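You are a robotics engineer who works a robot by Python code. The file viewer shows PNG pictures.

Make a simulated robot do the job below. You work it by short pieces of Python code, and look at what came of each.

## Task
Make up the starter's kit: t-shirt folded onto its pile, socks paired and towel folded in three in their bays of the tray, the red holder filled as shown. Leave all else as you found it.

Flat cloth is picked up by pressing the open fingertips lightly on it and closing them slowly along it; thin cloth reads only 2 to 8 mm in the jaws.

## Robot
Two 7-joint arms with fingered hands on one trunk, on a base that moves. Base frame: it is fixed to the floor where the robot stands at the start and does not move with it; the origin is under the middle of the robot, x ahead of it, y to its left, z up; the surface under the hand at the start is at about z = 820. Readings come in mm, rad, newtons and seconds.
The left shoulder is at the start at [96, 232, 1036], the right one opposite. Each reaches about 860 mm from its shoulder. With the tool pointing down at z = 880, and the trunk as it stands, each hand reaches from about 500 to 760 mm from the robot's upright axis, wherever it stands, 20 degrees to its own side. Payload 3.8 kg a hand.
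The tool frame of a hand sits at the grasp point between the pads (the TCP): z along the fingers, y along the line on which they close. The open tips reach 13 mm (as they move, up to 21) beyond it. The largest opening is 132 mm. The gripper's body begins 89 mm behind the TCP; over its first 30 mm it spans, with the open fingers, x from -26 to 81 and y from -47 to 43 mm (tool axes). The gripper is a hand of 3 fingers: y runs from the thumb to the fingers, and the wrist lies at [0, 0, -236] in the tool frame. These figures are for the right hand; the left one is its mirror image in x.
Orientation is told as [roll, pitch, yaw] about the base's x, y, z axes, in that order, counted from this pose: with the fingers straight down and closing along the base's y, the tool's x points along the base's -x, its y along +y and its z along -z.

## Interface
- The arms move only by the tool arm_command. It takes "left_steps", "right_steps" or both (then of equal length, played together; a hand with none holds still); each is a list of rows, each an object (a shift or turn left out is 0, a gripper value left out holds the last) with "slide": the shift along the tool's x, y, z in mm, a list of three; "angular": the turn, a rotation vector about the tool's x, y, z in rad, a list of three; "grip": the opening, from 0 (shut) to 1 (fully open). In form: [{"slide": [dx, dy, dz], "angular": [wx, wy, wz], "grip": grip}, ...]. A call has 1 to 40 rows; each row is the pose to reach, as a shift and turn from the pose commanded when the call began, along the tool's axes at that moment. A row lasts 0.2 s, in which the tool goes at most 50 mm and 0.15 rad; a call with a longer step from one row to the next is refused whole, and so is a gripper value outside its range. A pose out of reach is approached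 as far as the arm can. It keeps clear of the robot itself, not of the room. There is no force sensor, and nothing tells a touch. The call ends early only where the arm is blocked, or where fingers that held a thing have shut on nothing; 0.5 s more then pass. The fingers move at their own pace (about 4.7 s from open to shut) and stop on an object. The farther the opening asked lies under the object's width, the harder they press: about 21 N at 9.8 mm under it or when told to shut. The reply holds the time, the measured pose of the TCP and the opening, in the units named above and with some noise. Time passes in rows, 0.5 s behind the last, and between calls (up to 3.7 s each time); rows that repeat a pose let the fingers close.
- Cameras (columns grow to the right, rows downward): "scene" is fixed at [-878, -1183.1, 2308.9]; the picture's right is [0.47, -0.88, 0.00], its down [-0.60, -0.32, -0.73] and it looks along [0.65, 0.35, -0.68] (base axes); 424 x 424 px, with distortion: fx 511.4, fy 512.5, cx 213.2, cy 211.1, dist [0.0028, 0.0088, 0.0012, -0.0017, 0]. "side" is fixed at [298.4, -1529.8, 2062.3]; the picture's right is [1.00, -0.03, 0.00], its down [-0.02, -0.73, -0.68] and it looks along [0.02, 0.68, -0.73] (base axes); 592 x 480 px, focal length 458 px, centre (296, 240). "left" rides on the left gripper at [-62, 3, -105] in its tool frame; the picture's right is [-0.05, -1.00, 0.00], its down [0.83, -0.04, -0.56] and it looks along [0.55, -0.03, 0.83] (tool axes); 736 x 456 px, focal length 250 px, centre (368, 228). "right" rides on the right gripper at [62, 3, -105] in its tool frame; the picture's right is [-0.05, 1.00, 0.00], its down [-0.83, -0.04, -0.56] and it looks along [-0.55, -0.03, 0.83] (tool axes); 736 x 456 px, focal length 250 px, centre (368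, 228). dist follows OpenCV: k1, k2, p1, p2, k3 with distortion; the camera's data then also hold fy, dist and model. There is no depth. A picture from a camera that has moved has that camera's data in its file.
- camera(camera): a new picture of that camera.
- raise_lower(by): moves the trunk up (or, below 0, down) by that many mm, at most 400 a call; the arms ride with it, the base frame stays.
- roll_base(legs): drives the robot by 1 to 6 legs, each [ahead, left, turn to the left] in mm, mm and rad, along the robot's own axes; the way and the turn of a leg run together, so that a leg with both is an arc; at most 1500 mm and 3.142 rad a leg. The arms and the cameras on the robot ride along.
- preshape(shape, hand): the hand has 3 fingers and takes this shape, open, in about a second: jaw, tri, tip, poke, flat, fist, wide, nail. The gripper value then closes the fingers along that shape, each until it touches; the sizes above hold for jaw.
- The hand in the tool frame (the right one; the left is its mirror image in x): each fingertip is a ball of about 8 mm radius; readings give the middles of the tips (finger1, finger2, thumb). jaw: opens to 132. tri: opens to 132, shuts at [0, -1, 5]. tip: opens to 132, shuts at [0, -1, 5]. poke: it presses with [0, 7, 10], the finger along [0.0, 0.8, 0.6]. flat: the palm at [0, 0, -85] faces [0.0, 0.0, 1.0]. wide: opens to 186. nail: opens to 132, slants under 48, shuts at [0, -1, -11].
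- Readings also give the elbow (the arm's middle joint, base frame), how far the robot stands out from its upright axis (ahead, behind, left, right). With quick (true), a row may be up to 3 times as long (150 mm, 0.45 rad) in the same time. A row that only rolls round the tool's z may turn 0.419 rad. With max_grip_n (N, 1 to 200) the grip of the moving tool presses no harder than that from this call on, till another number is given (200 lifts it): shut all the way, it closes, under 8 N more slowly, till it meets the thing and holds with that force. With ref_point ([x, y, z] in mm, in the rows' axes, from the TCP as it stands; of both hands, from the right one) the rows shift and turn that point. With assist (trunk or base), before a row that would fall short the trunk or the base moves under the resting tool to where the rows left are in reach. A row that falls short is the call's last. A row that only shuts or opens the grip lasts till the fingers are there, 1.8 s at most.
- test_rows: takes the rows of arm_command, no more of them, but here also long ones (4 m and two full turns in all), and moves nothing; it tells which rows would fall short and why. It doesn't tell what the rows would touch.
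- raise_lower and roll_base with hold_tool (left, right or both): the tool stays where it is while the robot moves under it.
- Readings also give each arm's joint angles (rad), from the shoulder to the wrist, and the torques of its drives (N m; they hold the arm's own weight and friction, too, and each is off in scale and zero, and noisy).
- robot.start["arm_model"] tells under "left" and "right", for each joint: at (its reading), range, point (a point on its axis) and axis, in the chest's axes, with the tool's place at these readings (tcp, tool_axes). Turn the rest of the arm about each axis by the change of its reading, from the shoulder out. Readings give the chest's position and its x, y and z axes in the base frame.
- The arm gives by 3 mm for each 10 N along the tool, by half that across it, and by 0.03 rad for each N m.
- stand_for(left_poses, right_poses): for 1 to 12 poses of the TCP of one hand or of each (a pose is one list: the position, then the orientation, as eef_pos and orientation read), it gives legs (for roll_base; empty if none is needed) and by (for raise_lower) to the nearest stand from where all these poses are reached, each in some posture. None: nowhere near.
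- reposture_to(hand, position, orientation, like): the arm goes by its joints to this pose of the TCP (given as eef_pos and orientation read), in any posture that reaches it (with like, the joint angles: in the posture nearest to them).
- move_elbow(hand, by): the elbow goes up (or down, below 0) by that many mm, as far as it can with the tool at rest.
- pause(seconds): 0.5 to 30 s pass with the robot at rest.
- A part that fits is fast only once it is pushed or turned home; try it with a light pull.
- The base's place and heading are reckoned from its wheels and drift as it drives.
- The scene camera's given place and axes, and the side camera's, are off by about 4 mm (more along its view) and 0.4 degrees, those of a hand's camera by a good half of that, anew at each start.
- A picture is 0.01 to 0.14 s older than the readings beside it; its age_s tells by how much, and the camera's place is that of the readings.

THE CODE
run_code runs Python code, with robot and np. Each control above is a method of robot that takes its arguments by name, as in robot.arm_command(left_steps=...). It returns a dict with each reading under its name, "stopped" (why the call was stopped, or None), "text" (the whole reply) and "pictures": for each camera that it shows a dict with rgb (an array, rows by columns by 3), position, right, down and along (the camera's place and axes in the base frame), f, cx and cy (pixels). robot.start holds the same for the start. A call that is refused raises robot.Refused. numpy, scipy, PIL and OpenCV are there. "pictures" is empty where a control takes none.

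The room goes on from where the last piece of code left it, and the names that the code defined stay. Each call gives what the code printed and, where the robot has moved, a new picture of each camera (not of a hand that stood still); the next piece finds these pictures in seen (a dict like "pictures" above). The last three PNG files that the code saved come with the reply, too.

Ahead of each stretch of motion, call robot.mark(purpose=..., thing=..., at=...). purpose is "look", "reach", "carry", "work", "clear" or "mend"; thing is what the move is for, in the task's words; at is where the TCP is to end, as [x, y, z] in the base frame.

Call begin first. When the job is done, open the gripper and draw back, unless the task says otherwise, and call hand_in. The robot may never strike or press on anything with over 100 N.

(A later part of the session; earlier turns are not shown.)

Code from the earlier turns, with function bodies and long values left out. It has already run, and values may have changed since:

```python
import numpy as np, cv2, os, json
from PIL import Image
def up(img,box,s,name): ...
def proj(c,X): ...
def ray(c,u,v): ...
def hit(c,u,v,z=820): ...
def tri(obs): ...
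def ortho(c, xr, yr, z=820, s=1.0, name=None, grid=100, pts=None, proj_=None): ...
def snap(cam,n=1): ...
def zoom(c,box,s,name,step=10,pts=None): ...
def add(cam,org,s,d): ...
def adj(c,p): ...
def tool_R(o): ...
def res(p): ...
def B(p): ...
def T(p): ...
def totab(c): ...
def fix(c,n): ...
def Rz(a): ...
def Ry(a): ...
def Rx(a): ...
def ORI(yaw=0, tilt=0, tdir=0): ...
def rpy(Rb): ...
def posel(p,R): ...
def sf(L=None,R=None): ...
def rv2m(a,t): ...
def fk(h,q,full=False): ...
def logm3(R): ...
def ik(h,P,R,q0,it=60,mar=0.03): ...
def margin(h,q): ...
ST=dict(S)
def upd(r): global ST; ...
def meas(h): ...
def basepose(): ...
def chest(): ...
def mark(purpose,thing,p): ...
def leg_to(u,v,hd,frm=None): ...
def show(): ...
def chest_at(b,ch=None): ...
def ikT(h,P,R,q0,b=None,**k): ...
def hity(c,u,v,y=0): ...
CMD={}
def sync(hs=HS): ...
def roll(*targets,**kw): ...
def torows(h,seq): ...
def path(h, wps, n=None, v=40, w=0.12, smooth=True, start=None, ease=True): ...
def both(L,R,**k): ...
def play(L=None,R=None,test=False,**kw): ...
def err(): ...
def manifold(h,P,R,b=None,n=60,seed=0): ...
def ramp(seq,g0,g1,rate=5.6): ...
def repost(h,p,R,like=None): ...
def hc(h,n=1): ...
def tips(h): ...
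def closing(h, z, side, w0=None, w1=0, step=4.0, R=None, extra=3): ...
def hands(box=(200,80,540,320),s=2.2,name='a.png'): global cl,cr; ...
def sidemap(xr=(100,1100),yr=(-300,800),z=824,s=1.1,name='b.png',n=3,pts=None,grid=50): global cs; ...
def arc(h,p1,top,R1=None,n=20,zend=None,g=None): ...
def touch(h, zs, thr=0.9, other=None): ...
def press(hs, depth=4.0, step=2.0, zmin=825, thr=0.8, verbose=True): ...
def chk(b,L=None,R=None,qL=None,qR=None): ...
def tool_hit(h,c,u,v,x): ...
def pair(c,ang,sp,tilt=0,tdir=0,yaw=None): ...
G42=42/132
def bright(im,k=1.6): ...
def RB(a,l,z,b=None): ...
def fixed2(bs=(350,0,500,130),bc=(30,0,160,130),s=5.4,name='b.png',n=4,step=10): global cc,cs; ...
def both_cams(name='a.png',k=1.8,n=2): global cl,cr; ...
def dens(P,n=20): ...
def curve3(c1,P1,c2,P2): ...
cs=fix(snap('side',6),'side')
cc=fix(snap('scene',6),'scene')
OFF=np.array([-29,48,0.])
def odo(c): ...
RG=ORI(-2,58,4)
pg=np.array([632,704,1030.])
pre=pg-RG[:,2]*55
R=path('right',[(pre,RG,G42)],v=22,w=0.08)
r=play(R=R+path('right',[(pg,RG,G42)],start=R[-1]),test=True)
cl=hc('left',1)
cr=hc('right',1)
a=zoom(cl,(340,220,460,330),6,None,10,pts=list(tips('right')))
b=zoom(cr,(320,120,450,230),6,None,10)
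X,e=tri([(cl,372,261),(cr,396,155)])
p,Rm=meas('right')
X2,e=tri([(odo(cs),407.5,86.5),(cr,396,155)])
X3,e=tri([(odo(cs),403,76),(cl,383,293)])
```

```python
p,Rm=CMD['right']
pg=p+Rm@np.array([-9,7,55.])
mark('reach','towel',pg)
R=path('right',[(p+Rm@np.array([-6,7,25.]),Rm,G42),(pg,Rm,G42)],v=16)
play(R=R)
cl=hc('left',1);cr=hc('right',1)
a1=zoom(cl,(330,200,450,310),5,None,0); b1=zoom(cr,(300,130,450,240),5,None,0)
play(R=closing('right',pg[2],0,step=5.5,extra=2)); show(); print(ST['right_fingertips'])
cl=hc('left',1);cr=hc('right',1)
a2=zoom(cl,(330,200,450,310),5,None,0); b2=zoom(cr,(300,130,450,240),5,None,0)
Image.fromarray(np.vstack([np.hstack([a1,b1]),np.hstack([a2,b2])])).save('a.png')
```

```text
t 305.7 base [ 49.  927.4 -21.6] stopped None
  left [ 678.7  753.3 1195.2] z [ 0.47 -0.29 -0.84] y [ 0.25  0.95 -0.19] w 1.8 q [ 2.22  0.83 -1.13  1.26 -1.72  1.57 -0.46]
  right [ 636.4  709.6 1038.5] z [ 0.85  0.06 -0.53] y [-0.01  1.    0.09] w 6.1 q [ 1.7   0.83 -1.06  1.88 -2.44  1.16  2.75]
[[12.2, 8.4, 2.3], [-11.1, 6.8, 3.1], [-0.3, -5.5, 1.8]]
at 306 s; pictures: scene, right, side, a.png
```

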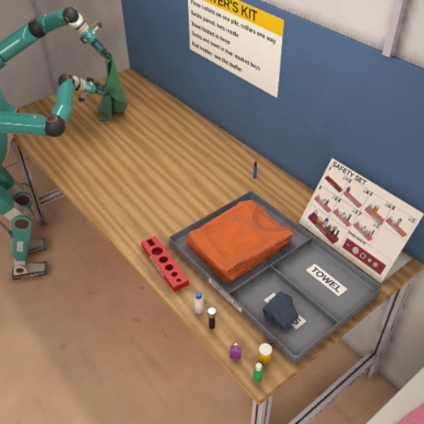

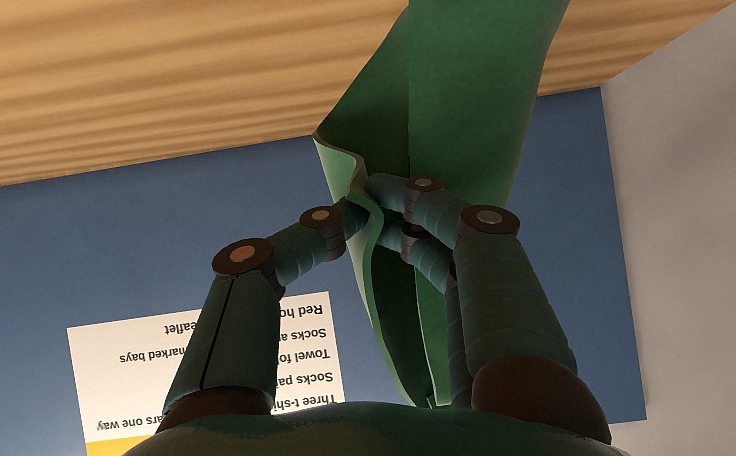

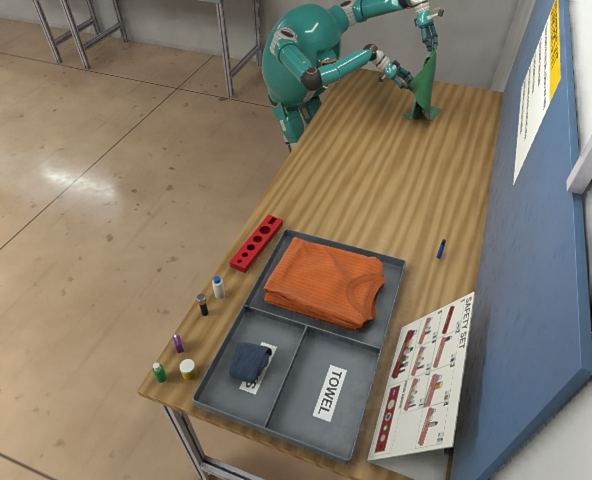

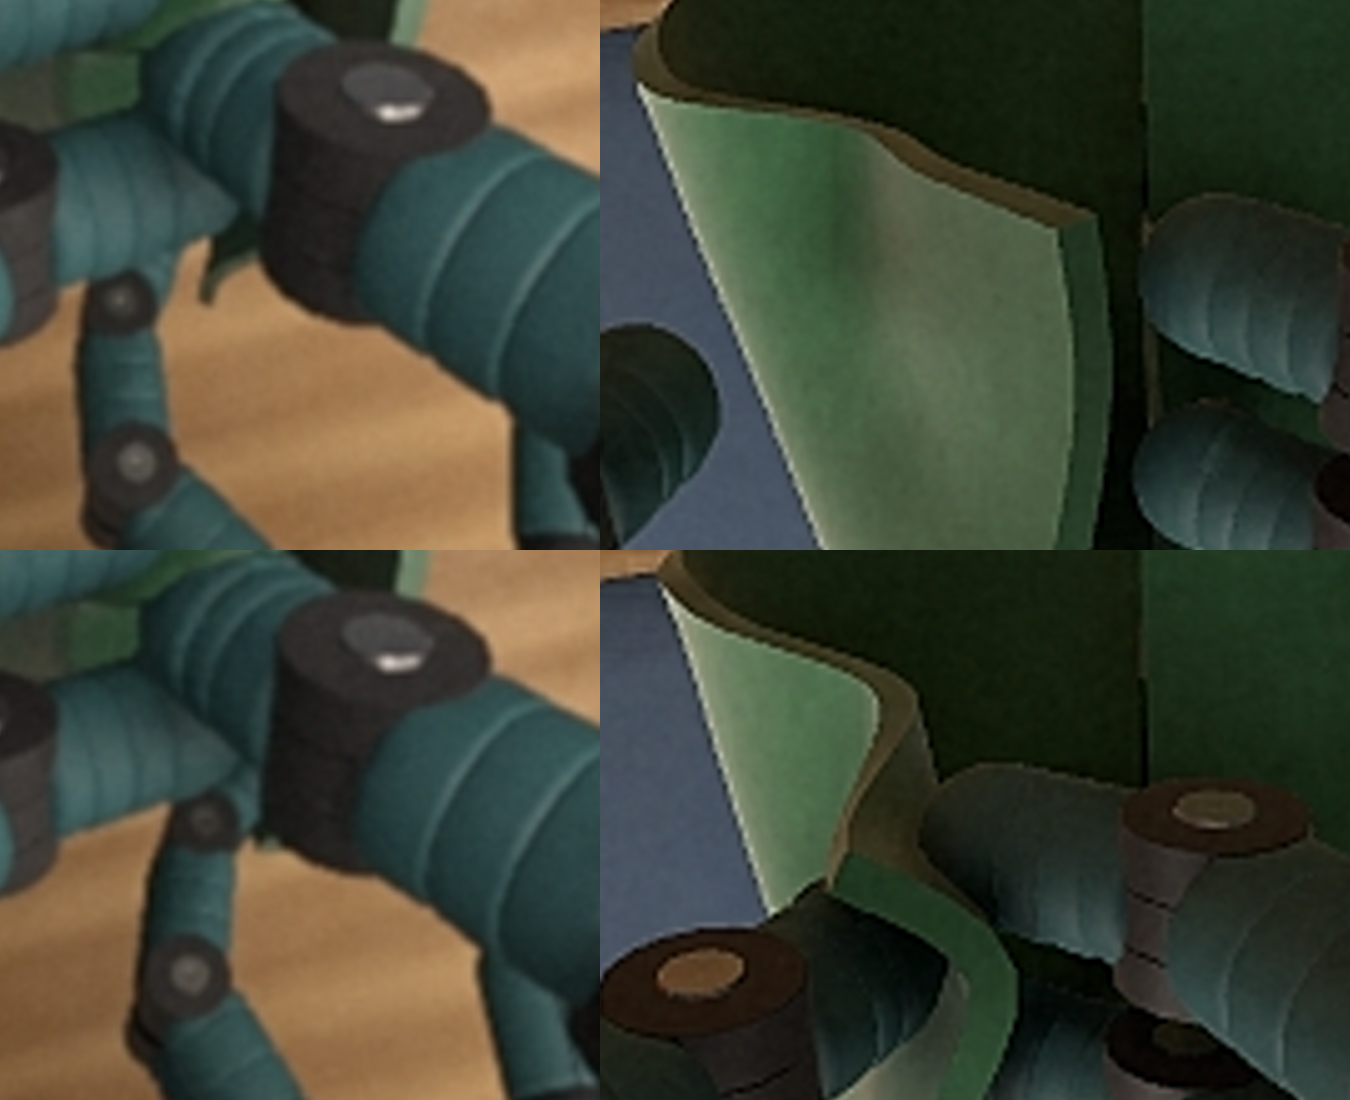

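```python
def TP(a,l,z,sp,tilt,b=None,spl=12,yl=-78,yr=88):
    b=basepose() if b is None else b; h=b[2]
    return (RB(a,l+sp/2,z,b),ORI(h+yl,tilt,h-spl)),(RB(a,l-sp/2,z,b),ORI(h+yr,tilt,h+spl))
print(np.round(robot.start['arm_model']['left']['range'],2))
poses=[TP(a,0,z,188,t) for a,z,t in [(600,1250,45),(520,1310,50),(450,1290,45),(450,1290,55),(600,1170,45),(760,1000,45),(620,850,30)]]
chk(basepose(),L=[x[0] for x in poses],R=[x[1] for x in poses])
```

```text
[[-1.15  2.97]
 [-0.4   2.57]
 [-2.57  2.57]
 [ 0.03  2.51]
 [-2.86  2.86]
 [-2.01  2.01]
 [-3.    3.  ]]
   left [ 641.  794. 1250.] e 0.0 q [ 2.32  1.07 -1.18  1.62 -1.69  1.47 -1.81] mar 0.54 elbow [ 481. 1159. 1295.]
   left [ 567.  824. 1310.] e 0.0 q [ 2.47  1.16 -1.13  1.8  -1.62  1.57 -1.68] mar 0.44 elbow [ 455. 1188. 1327.]
   left [ 502.  849. 1290.] e 0.1 q [ 2.54  1.21 -1.11  1.96 -1.46  1.65 -1.54] mar 0.35 elbow [ 442. 1204. 1338.]
   left [ 502.  849. 1290.] e 0.0 q [ 2.5   1.26 -1.07  2.12 -1.61  1.59 -1.45] mar 0.39 elbow [ 443. 1220. 1329.]
   left [ 641.  794. 1170.] e 0.0 q [ 2.23  1.12 -1.26  1.82 -1.78  1.34 -1.67] mar 0.66 elbow [ 490. 1178. 1270.]
   left [ 790.  735. 1000.] e 0.0 q [ 1.96  0.83 -1.44  1.26 -1.95  0.92 -1.88] mar 0.91 elbow [ 522. 1097. 1178.]
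   left [660. 787. 850.] e 0.0 q [ 1.81  0.92 -1.55  1.7  -2.05  1.02 -1.55] mar 0.81 elbow [ 525. 1137. 1140.]
   right [ 572.  619. 1250.] e 0.0 q [ 2.31  1.06 -1.15  1.62 -1.71  1.49  1.15] mar 0.52 elbow [ 208.  462. 1292.]
   right [ 498.  649. 1310.] e 0.0 q [ 2.47  1.15 -1.12  1.8  -1.62  1.58  1.29] mar 0.43 elbow [ 168.  459. 1327.]
   right [ 433.  675. 1290.] e 0.1 q [ 2.54  1.2  -1.11  1.96 -1.46  1.66  1.43] mar 0.35 elbow [ 147.  456. 1338.]
   right [ 433.  675. 1290.] e 0.0 q [ 2.5   1.25 -1.08  2.12 -1.61  1.6   1.52] mar 0.39 elbow [ 137.  444. 1329.]
   right [ 572.  619. 1170.] e 0.0 q [ 2.22  1.12 -1.26  1.81 -1.79  1.35  1.3 ] mar 0.66 elbow [ 200.  442. 1270.]
   right [ 721.  561. 1000.] e 0.0 q [ 1.95  0.83 -1.42  1.26 -1.96  0.93  1.08] mar 0.9 elbow [ 278.  480. 1176.]
   right [591. 612. 850.] e 0.0 q [ 1.8   0.91 -1.53  1.69 -2.06  1.03  1.41] mar 0.8 elbow [ 253.  448. 1136.]
at 306 s; pictures: none, as the robot has not moved
```

```python
(pl1,Rl1),(pr1,Rr1)=TP(540,0,1305,180,45)
pl0,Rl0=CMD['left']; pr0,Rr0=CMD['right']
n=22
L=path('left',[(pl1,Rl1,0)],n=n); R0=path('right',[(pr1,Rr1,0)],n=n)
d0=pr0-pl0; d1=pr1-pl1; R=[]
for (pl,_,_),(pr,Rr,g) in zip(L,R0):
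    t=np.linalg.norm(pl-pl0)/np.linalg.norm(pl1-pl0)
    d=d0*(1-t)+d1*t; d=d/np.linalg.norm(d)*(np.linalg.norm(d0)*(1-t)+np.linalg.norm(d1)*t-6*np.sin(np.pi*t))
    R.append((pl+d,Rr,0))
print(np.linalg.norm(d0))
# clearance between the two hands (coarse)
def handpts(h,p,Rm):
    sx=1 if h=='right' else -1
    P=[[0,0,0],[0,45,-45],[0,-45,-45],[0,35,-90],[0,-35,-90],[0,0,-130],[0,0,-180],[0,0,-236],[sx*62,3,-105],[sx*80,3,-115]]
    r=[12,22,14,28,18,45,45,50,18,18]
    return np.array([p+Rm@np.array(x,float) for x in P]),np.array(r)
def clear(L,R):
    out=[]
    for a,b in zip(L,R):
        A,ra=handpts('left',a[0],a[1]); Bp,rb=handpts('right',b[0],b[1])
        out.append((np.linalg.norm(A[:,None]-Bp[None],axis=2)-ra[:,None]-rb[None]).min())
    return np.round(out)
print(clear(L,R))
r=play(L=L,R=R,test=True)
if 'every row' in r['text'] and clear(L,R).min()>25:
    mark('work','towel',pr1)
    play(L=L,R=R); show(); both_cams(); fixed2((340,0,490,130),(20,0,150,130)); print(ST['left_fingertips'],ST['right_fingertips'])
```

```text
168.05500134577062
[119. 115. 110. 106. 102.  98.  96.  95.  95.  96.  97.  98. 101. 104.
 107. 110. 103.  96.  89.  84.  81.  80.]
TEST 22 rows: every row is in reach
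left fingertips at the last pose, as now bent (base frame): [[852.0, 511.0, 1311.0], [860.0, 534.0, 1301.0], [849.0, 526.0, 1300.0]]
right fingertips at the last pose, as now bent (base frame): [[716.0, 390.0, 1295.0], [732.0, 407.0, 1300.0], [729.0, 391.0, 1308.0]]
t 310.5 base [ 49.  927.4 -21.6] stopped None
  left [ 583.8  812.7 1305.1] z [ 0.59 -0.39 -0.71] y [ 0.76 -0.02  0.65] w 1.4 q [ 2.39  1.07 -1.04  1.66 -1.64  1.66 -1.76]
  right [ 517.2  644.6 1305.3] z [ 0.7  -0.12 -0.7 ] y [-0.63  0.35 -0.69] w 5.8 q [ 2.38  1.05 -1.03  1.66 -1.64  1.66  1.2 ]
[[-12.0, 9.3, 4.7], [12.7, -0.1, 1.5], [-0.6, -5.1, 1.5]] [[11.9, 7.0, 2.9], [-11.1, 6.8, 3.1], [-0.3, -5.5, 1.8]]
at 312 s; pictures: scene, right, left, side, a.png, b.png
```

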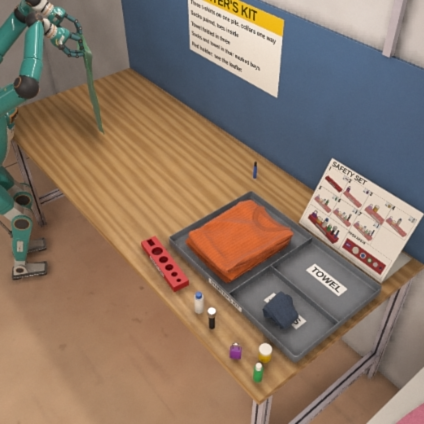

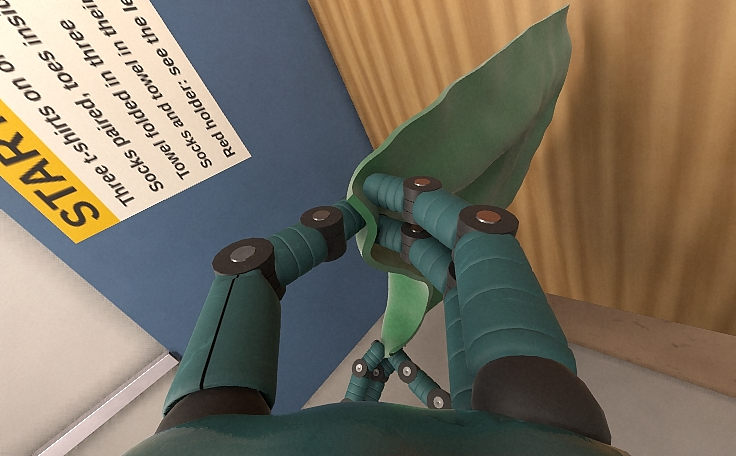

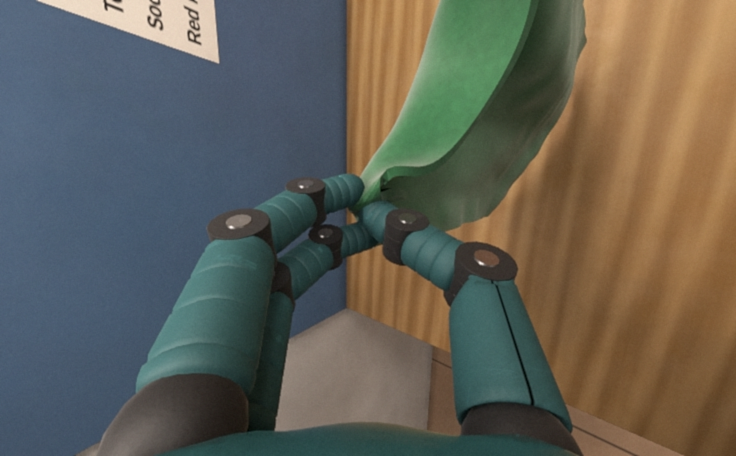

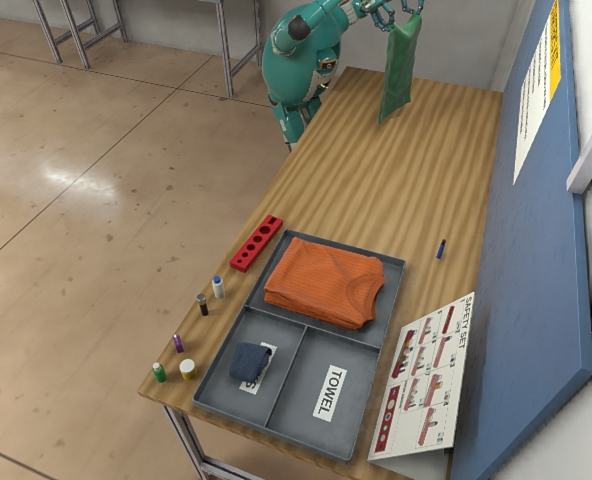

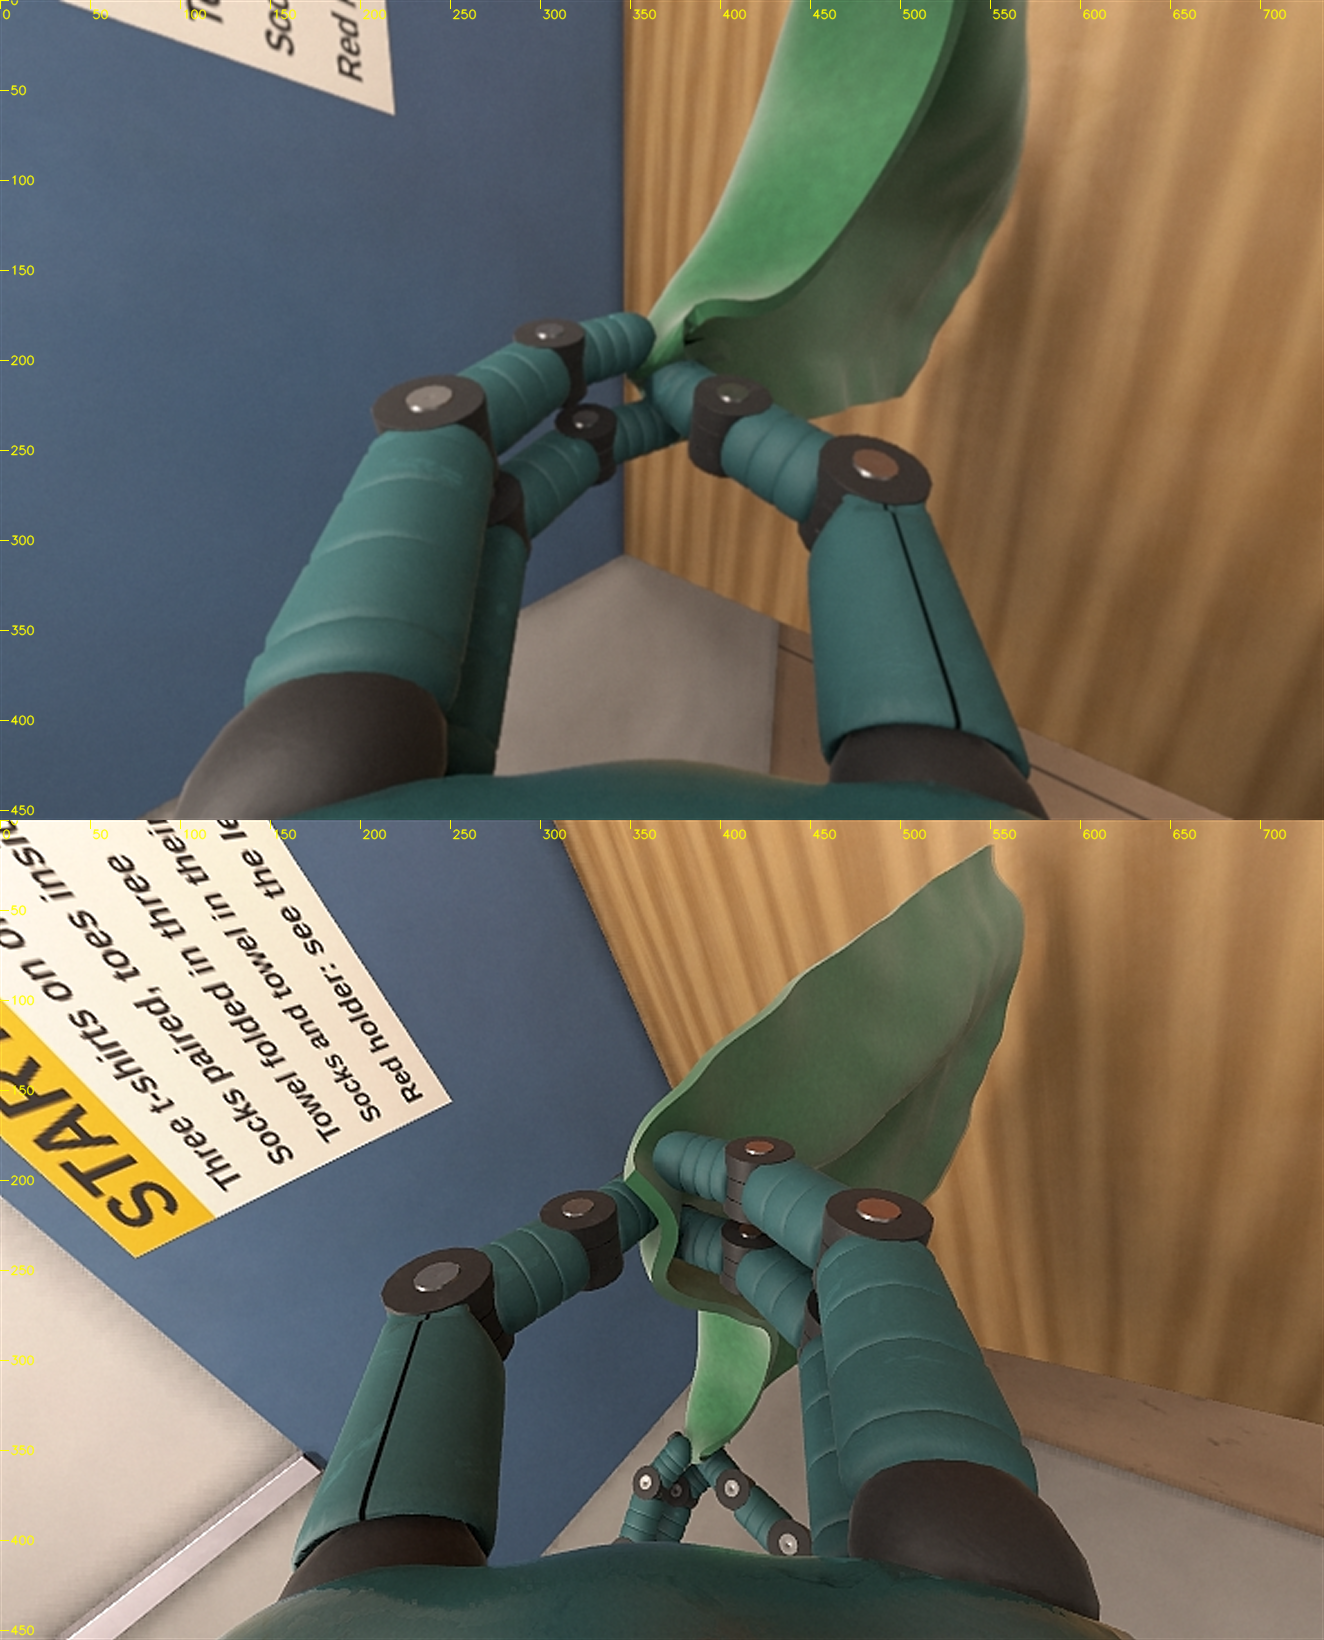

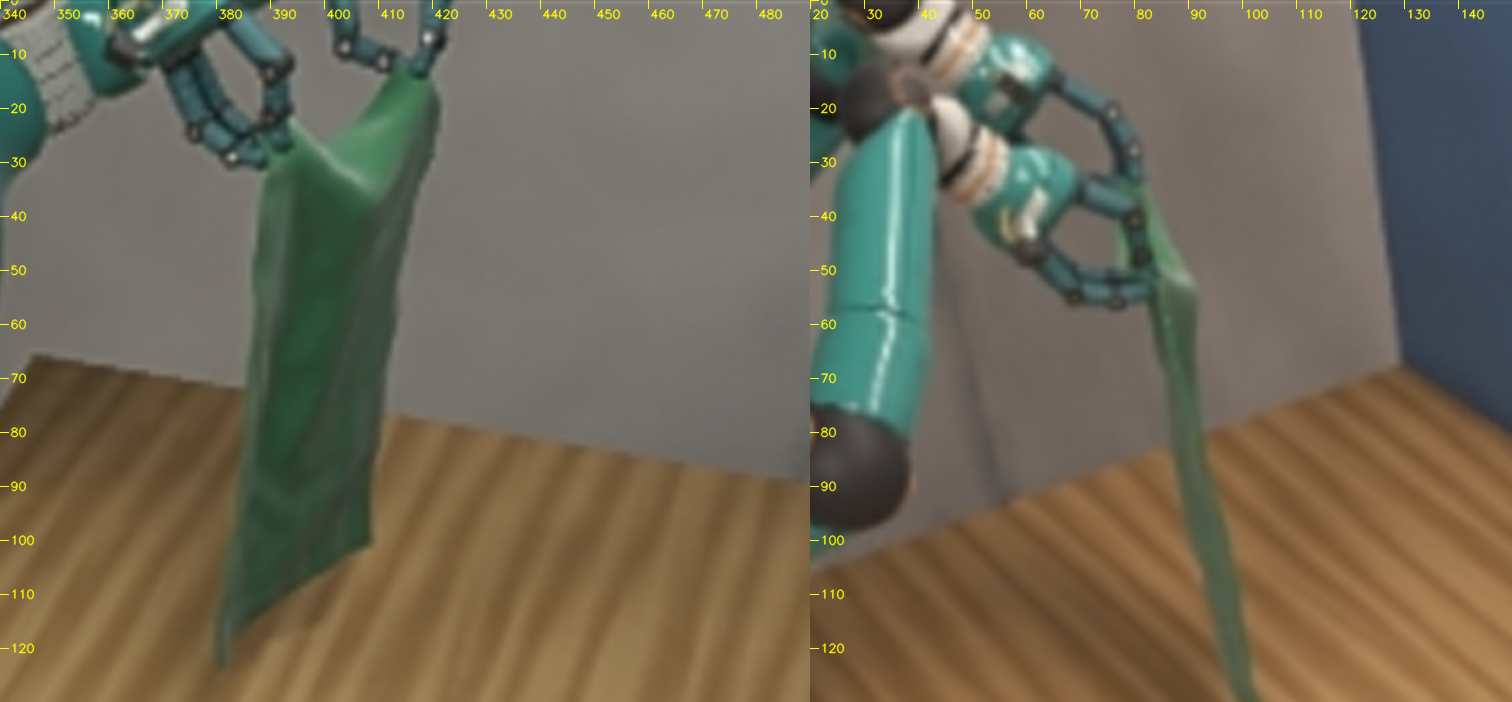

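```python
cl=hc('left',2);cr=hc('right',2)
fixed2((365,0,435,130),(65,20,125,145),s=7,step=5,n=4)
Image.fromarray(np.vstack([zoom(cl,(330,0,620,260),3,None,20),zoom(cr,(330,0,620,380),3,None,20)])).save('a.png')
```

```text
at 314 s; pictures: b.png, a.png
```

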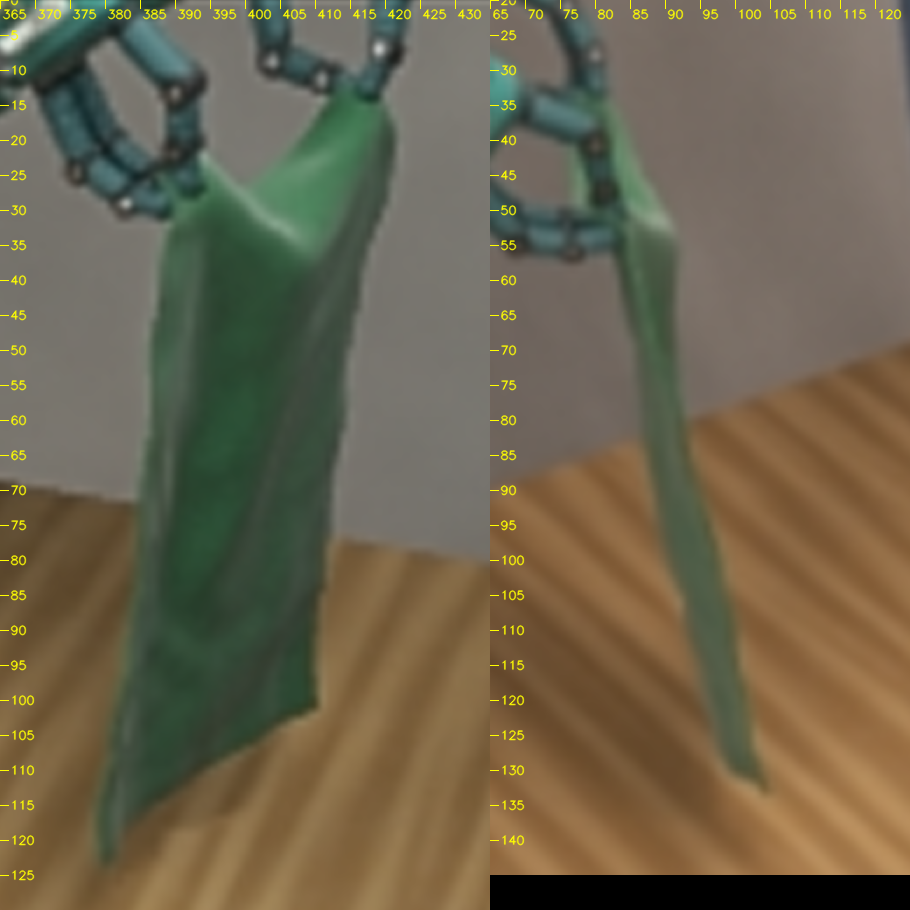

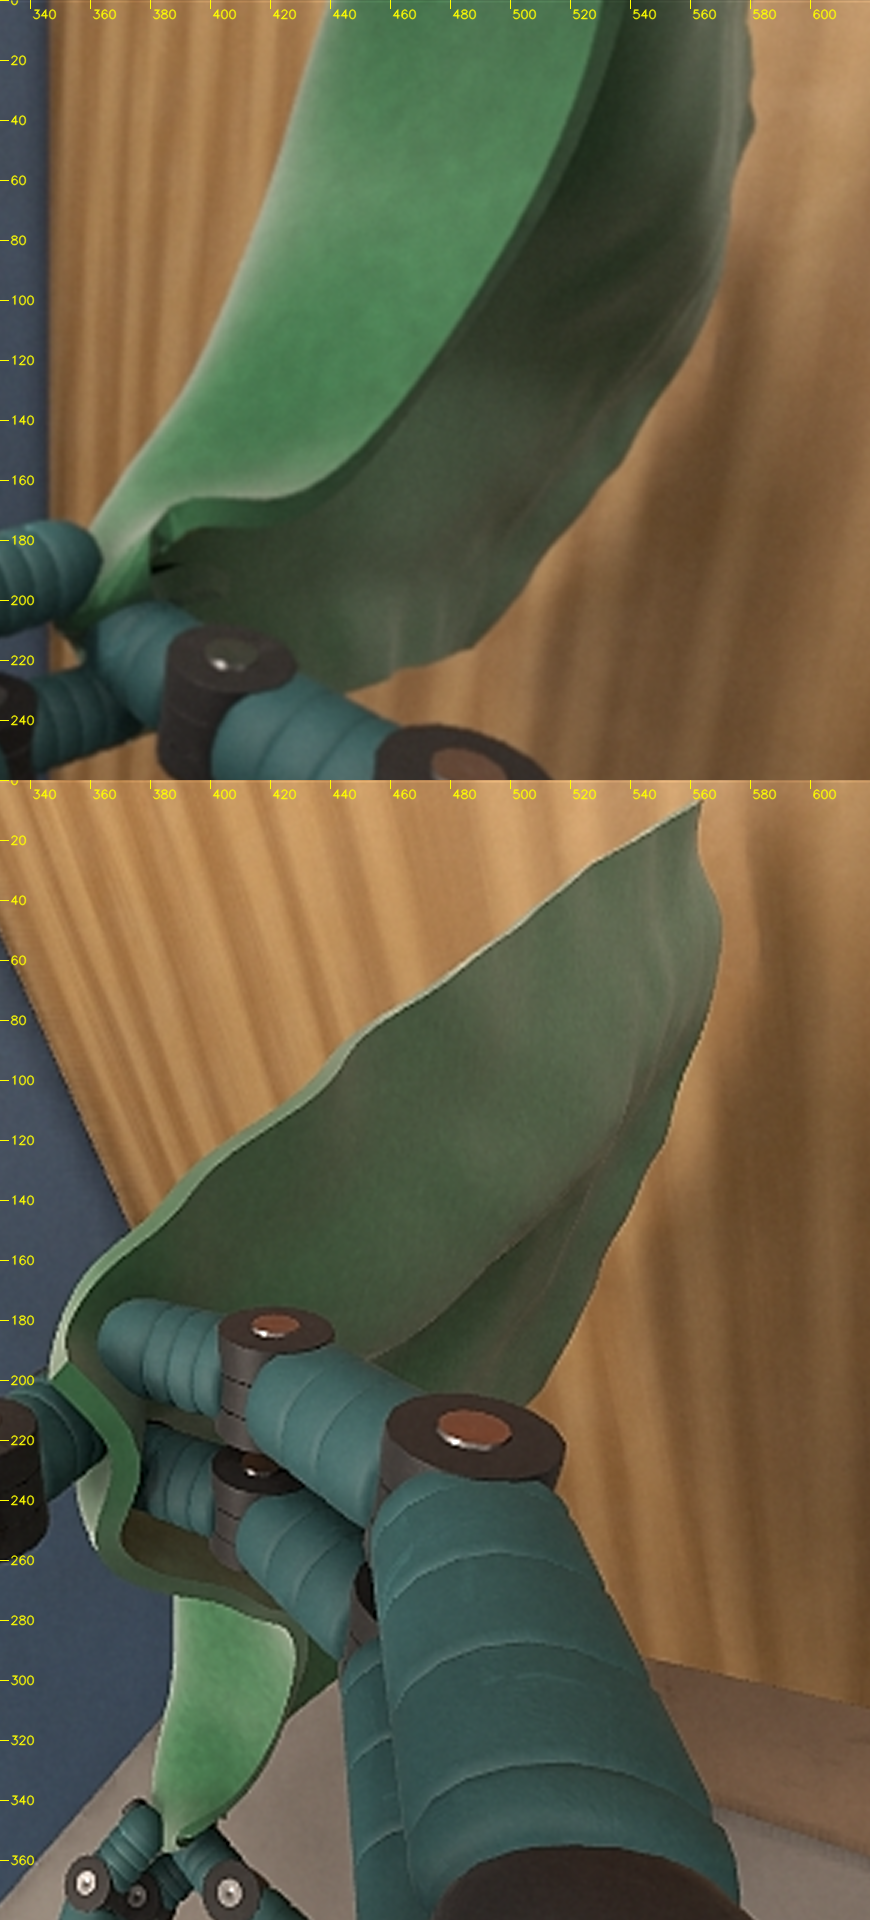

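```python
C4,e=tri([(odo(cs),380,124),(odo(cc),104.7,133.3),(cr,564,6)]);print(C4,e)
print(tri([(odo(cs),380,124),(odo(cc),104.7,133.3)]))
C1,e=tri([(odo(cs),410.3,101),(cl,487,216)]);print(C1,e, np.linalg.norm(C1-C4))
print('sag',tri([(odo(cs),408,35),(odo(cc),91,53)]))
print('grasps',tri([(odo(cs),390.5,29),(odo(cc),82.5,52)]),tri([(odo(cs),416,13),(odo(cc),79.5,33.5)]))
eT=curve3(cl,[(385,174),(400,170),(430,167),(455,145),(480,108),(510,60),(530,5)],cr,[(391,354),(403,346),(415,330),(425,312),(430,295),(426,282),(410,275),(390,271),(370,262),(366,250)])
```

```text
[536.53333315 600.8992479  881.70489758] [2.7 5.4 7.6]
(array([533.32625543, 606.37563091, 877.32001084]), array([0.8, 0.8]))
[627.52648072 858.13007724 876.49705868] [3.3 3.3] 272.90030057188926
sag (array([ 579.90369708,  699.52724934, 1252.05204323]), array([2.5, 2.5]))
grasps (array([ 514.82268863,  643.16717561, 1293.18468232]), array([1.4, 1.4])) (array([ 585.34650561,  796.1477638 , 1307.88754212]), array([0.2, 0.2]))
(385, 174) [403.  273.6] [ 631.9  790.7 1223.8] 0.1
(400, 170) [400.6 347.6] [ 568.5  790.9 1302.1] 0.0
(430, 167) [418.5 323.7] [ 567.1  788.1 1275.2] 0.1
(455, 145) [430. 295.] [ 565.1  774.1 1250.4] 1.3
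(480, 108) [430. 295.] [ 550.8  758.2 1261. ] 2.8
(510, 60) [430. 295.] [ 537.8  743.1 1271.1] 3.3
(530, 5) [425.5 310.3] [ 528.1  735.5 1289.4] 0.0
at 314 s; pictures: none, as the robot has not moved
```

```python
mark('carry','towel',(290,298,1305))
r=roll((-250,298,0)); print(r['stopped']); sync(); show()
both_cams(); fixed2((250,20,450,200),(0,20,200,220),s=3.6)
print(ST['left_fingertips'],ST['right_fingertips'])
```

```text
None
t 319.8 base [-266.   282.     0.7] stopped None
  left [ 274.6  382.2 1305.2] z [ 0.69 -0.13 -0.71] y [0.71 0.28 0.65] w 1.1 q [ 2.39  1.06 -1.04  1.66 -1.64  1.66 -1.76]
  right [ 277.3  201.5 1305.1] z [ 0.69  0.16 -0.7 ] y [-0.72  0.09 -0.69] w 5.8 q [ 2.38  1.06 -1.03  1.66 -1.64  1.66  1.2 ]
[[-12.0, 9.3, 4.7], [12.7, -0.1, 1.5], [-0.6, -5.1, 1.5]] [[11.9, 7.0, 2.9], [-11.1, 6.8, 3.1], [-0.3, -5.5, 1.8]]
at 321 s; pictures: scene, right, left, side, a.png, b.png
```

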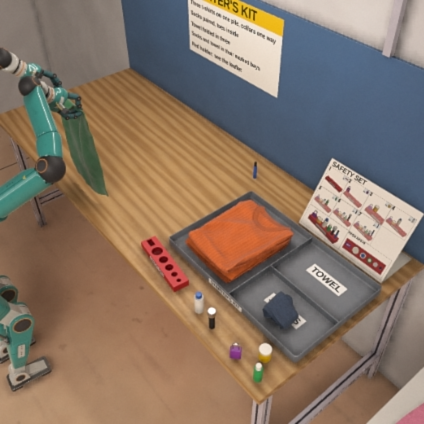

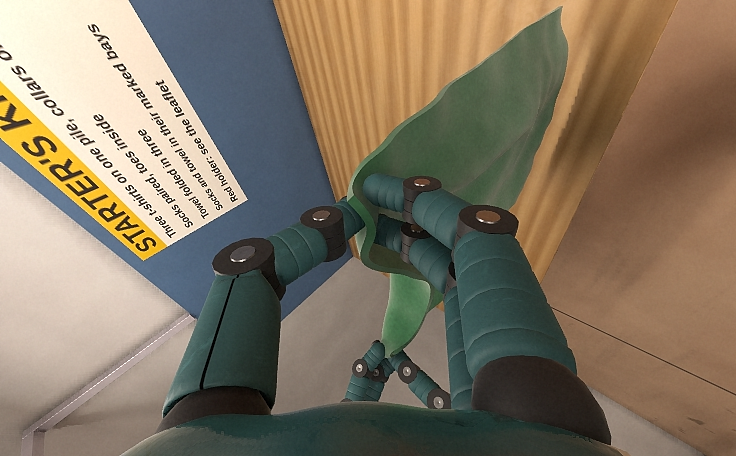

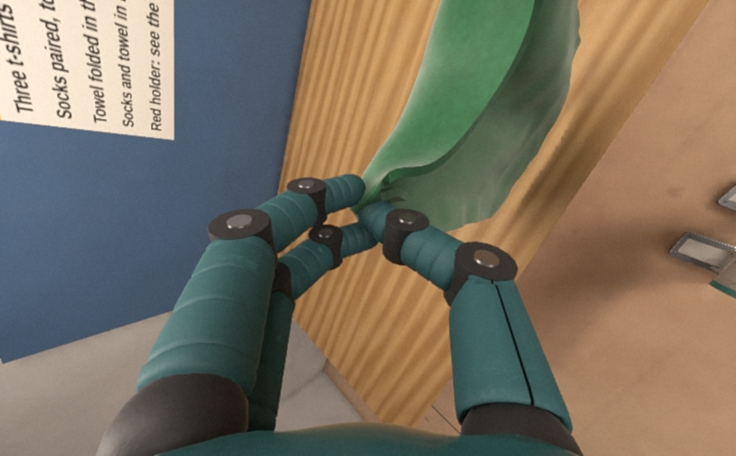

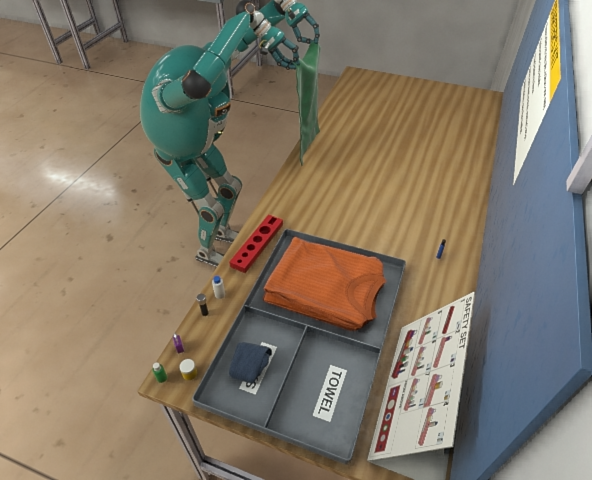

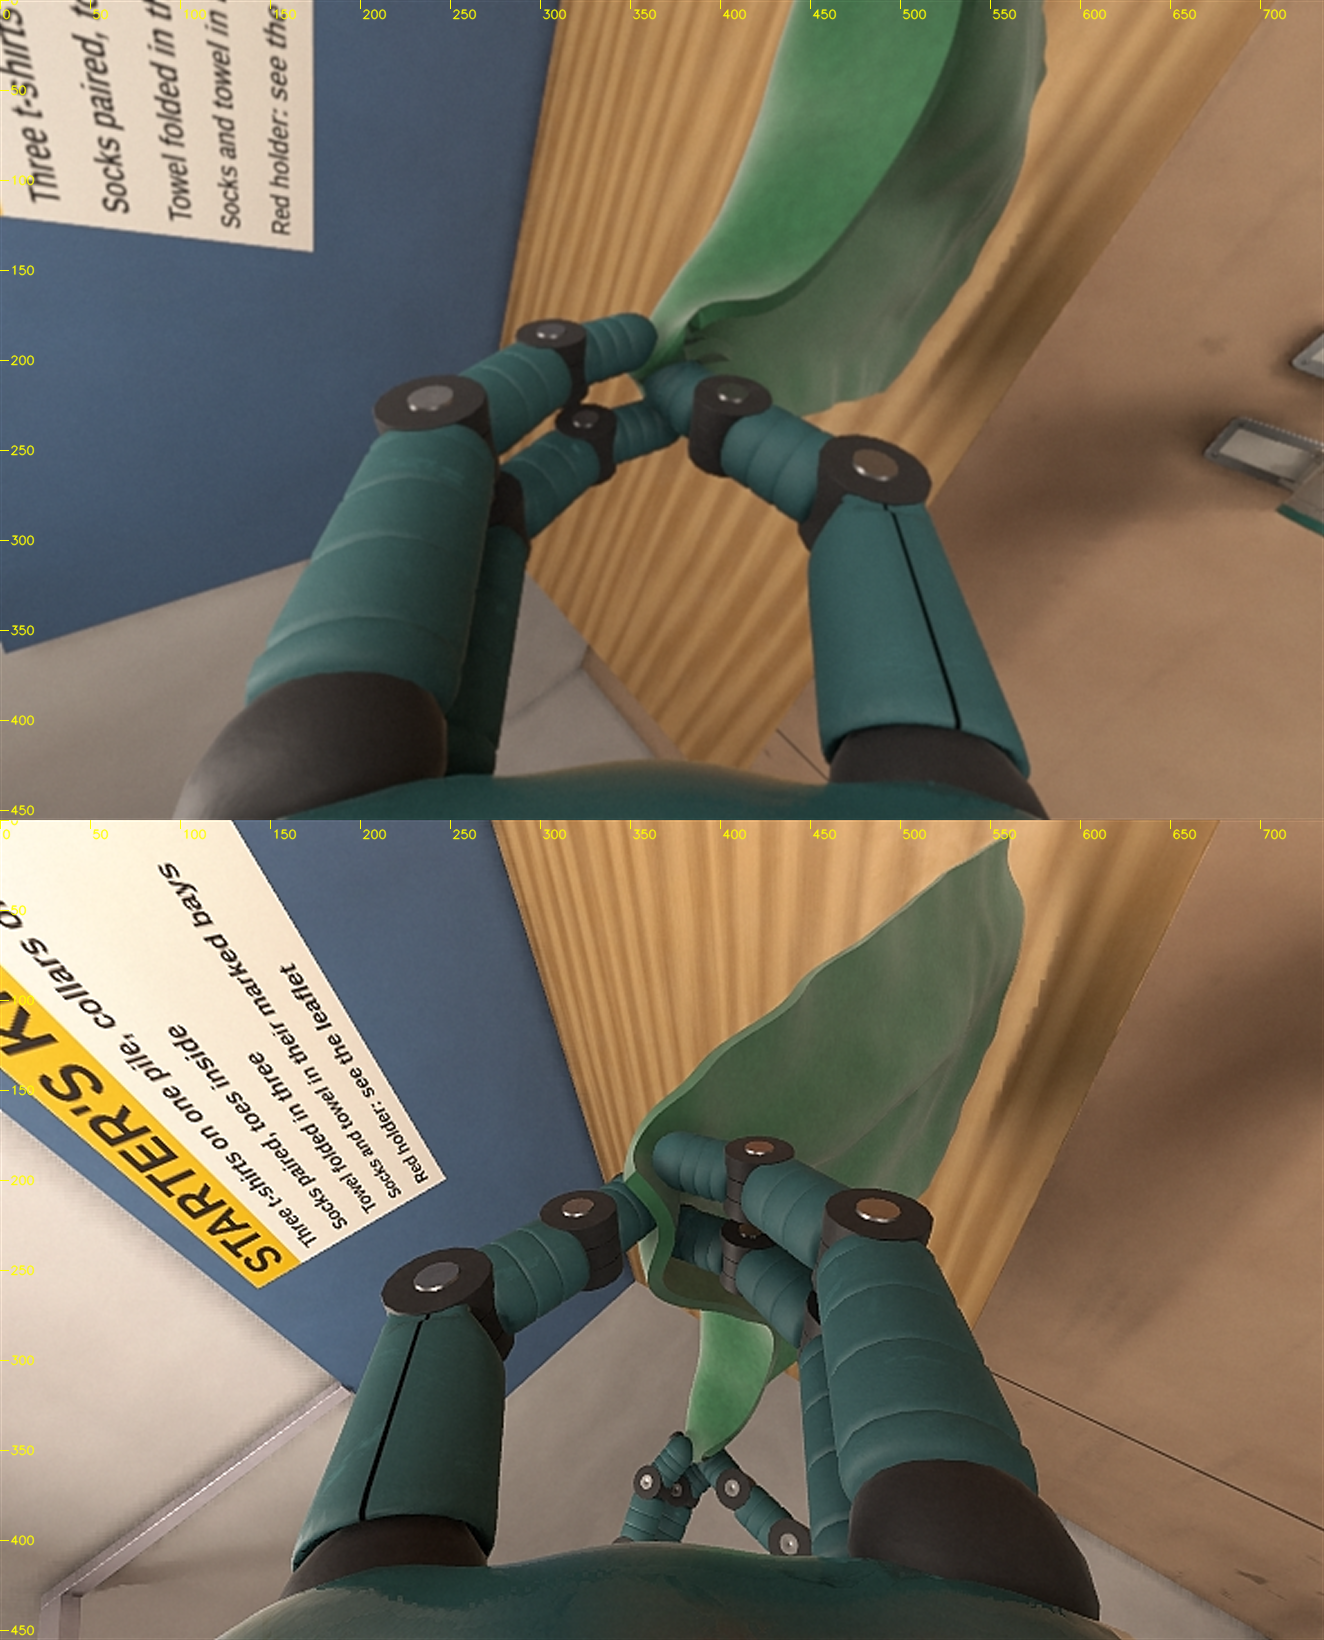

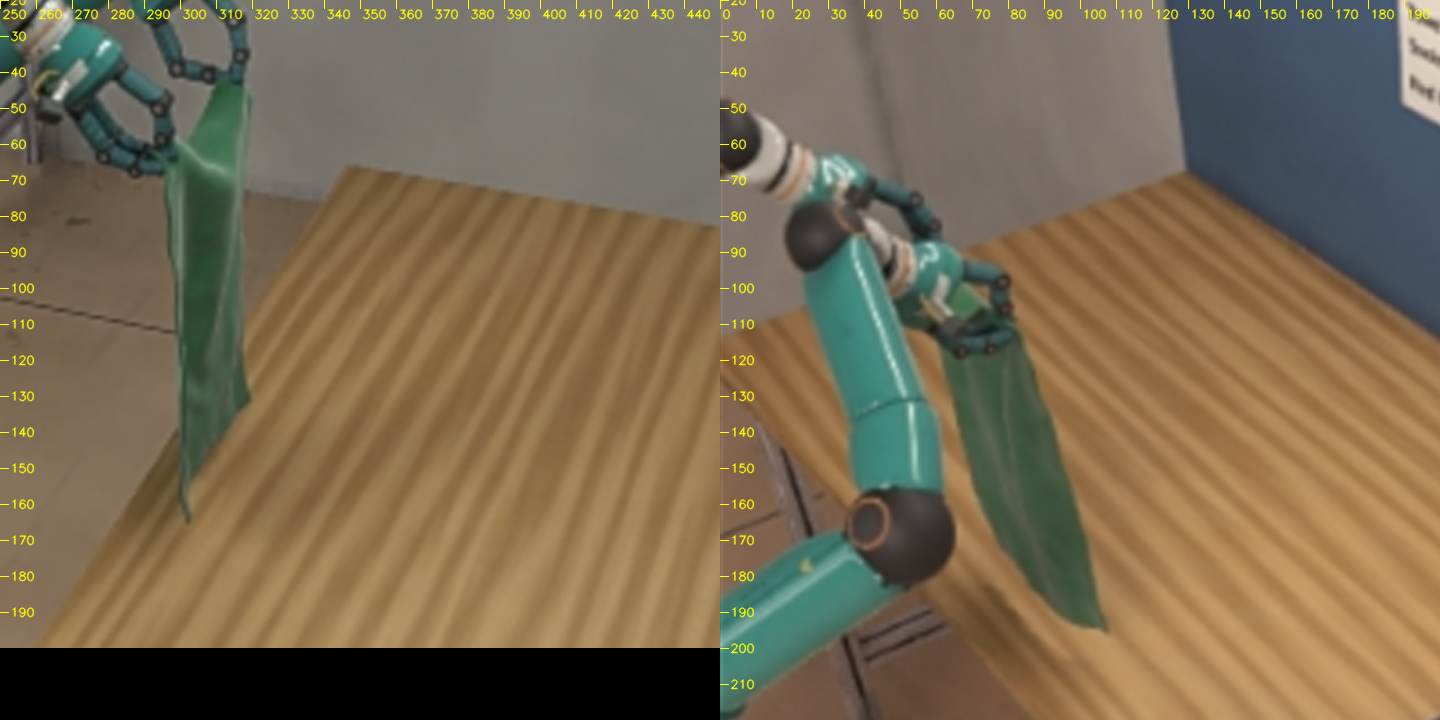

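```python
X,e=tri([(cs,297.5,64),(cc,80.5,111)]); print(X,e,tips('right').mean(0))
for c,ps in [(cl,[(699,0),(514,280),(408,420),(307,0),(279,185)]),(cr,[(677,0),(541,283),(273,0),(333,205)])]:
    print([np.round(hit(c,*p,822)) for p in ps])
print(tri([(cs,302.5,165),(cc,108,195.7)]))
```

```text
[ 302.48038921  169.61150031 1296.32299498] [3.8 3.8] [ 277.07782814  202.03879074 1301.33604234]
[array([219.,  71., 822.]), array([199., 545., 822.]), array([ 205., 1100.,  822.]), array([1103.,  113.,  822.]), array([1063.,  728.,  822.])]
[array([218., 181., 822.]), array([195., 748., 822.]), array([1107.,  100.,  822.]), array([1109.,  882.,  822.])]
(array([333.27059051, 140.78307237, 879.21588439]), array([1.6, 1.6]))
at 321 s; pictures: none, as the robot has not moved
```

```python
VC=292
def TW(u,z,sp,tilt,vc=None,spl=12,yl=-78,yr=88,g=0):
    vc=VC if vc is None else vc
    return (np.array([u,vc+sp/2,z]),ORI(yl,tilt,-spl),g),(np.array([u,vc-sp/2,z]),ORI(yr,tilt,spl),g)
W1=[TW(212,1268,204,45)]
W2=[TW(262,1244,204,45),TW(345,1205,204,45),TW(455,1115,204,47),TW(546,1002,204,52),TW(580,958,204,54)]
L1,R1=both([w[0] for w in W1],[w[1] for w in W1],v=14)
n=path('left',[w[0] for w in W2],'?',v=24,start=L1[-1])
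L2=path('left',[w[0] for w in W2],n,start=L1[-1]); R2=path('right',[w[1] for w in W2],n,start=R1[-1])
r=play(L=L1+L2,R=R1+R2,test=True); print(len(L1),len(L2))
if 'every row' in r['text']:
    mark('work','towel',W2[-1][1][0])
    play(L=L1+L2,R=R1+R2); show(); both_cams(); fixed2((270,70,430,220),(50,80,200,230),s=4.8)
    print(ST['left_fingertips'],ST['right_fingertips'])
```

```text
TEST 32 rows: every row is in reach
left fingertips at the last pose, as now bent (base frame): [[693.0, 128.0, 965.0], [692.0, 151.0, 953.0], [685.0, 139.0, 953.0]]
right fingertips at the last pose, as now bent (base frame): [[604.0, -57.0, 948.0], [612.0, -35.0, 953.0], [614.0, -50.0, 961.0]]
8 24
t 328.3 base [-266.   282.1    0.7] stopped None
  left [580.4 394.6 957.5] z [ 0.79 -0.17 -0.59] y [0.61 0.28 0.74] w 1.1 q [ 1.78  0.59 -1.25  0.77 -2.08  0.66 -2.15]
  right [580.6 190.  958.4] z [ 0.79  0.16 -0.59] y [-0.61  0.12 -0.78] w 5.8 q [ 1.78  0.59 -1.26  0.79 -2.11  0.68  0.87]
[[-12.0, 9.3, 4.7], [12.7, -0.1, 1.5], [-0.6, -5.1, 1.5]] [[11.9, 7.0, 2.9], [-11.1, 6.8, 3.1], [-0.3, -5.5, 1.8]]
at 329 s; pictures: scene, right, left, side, a.png, b.png
```

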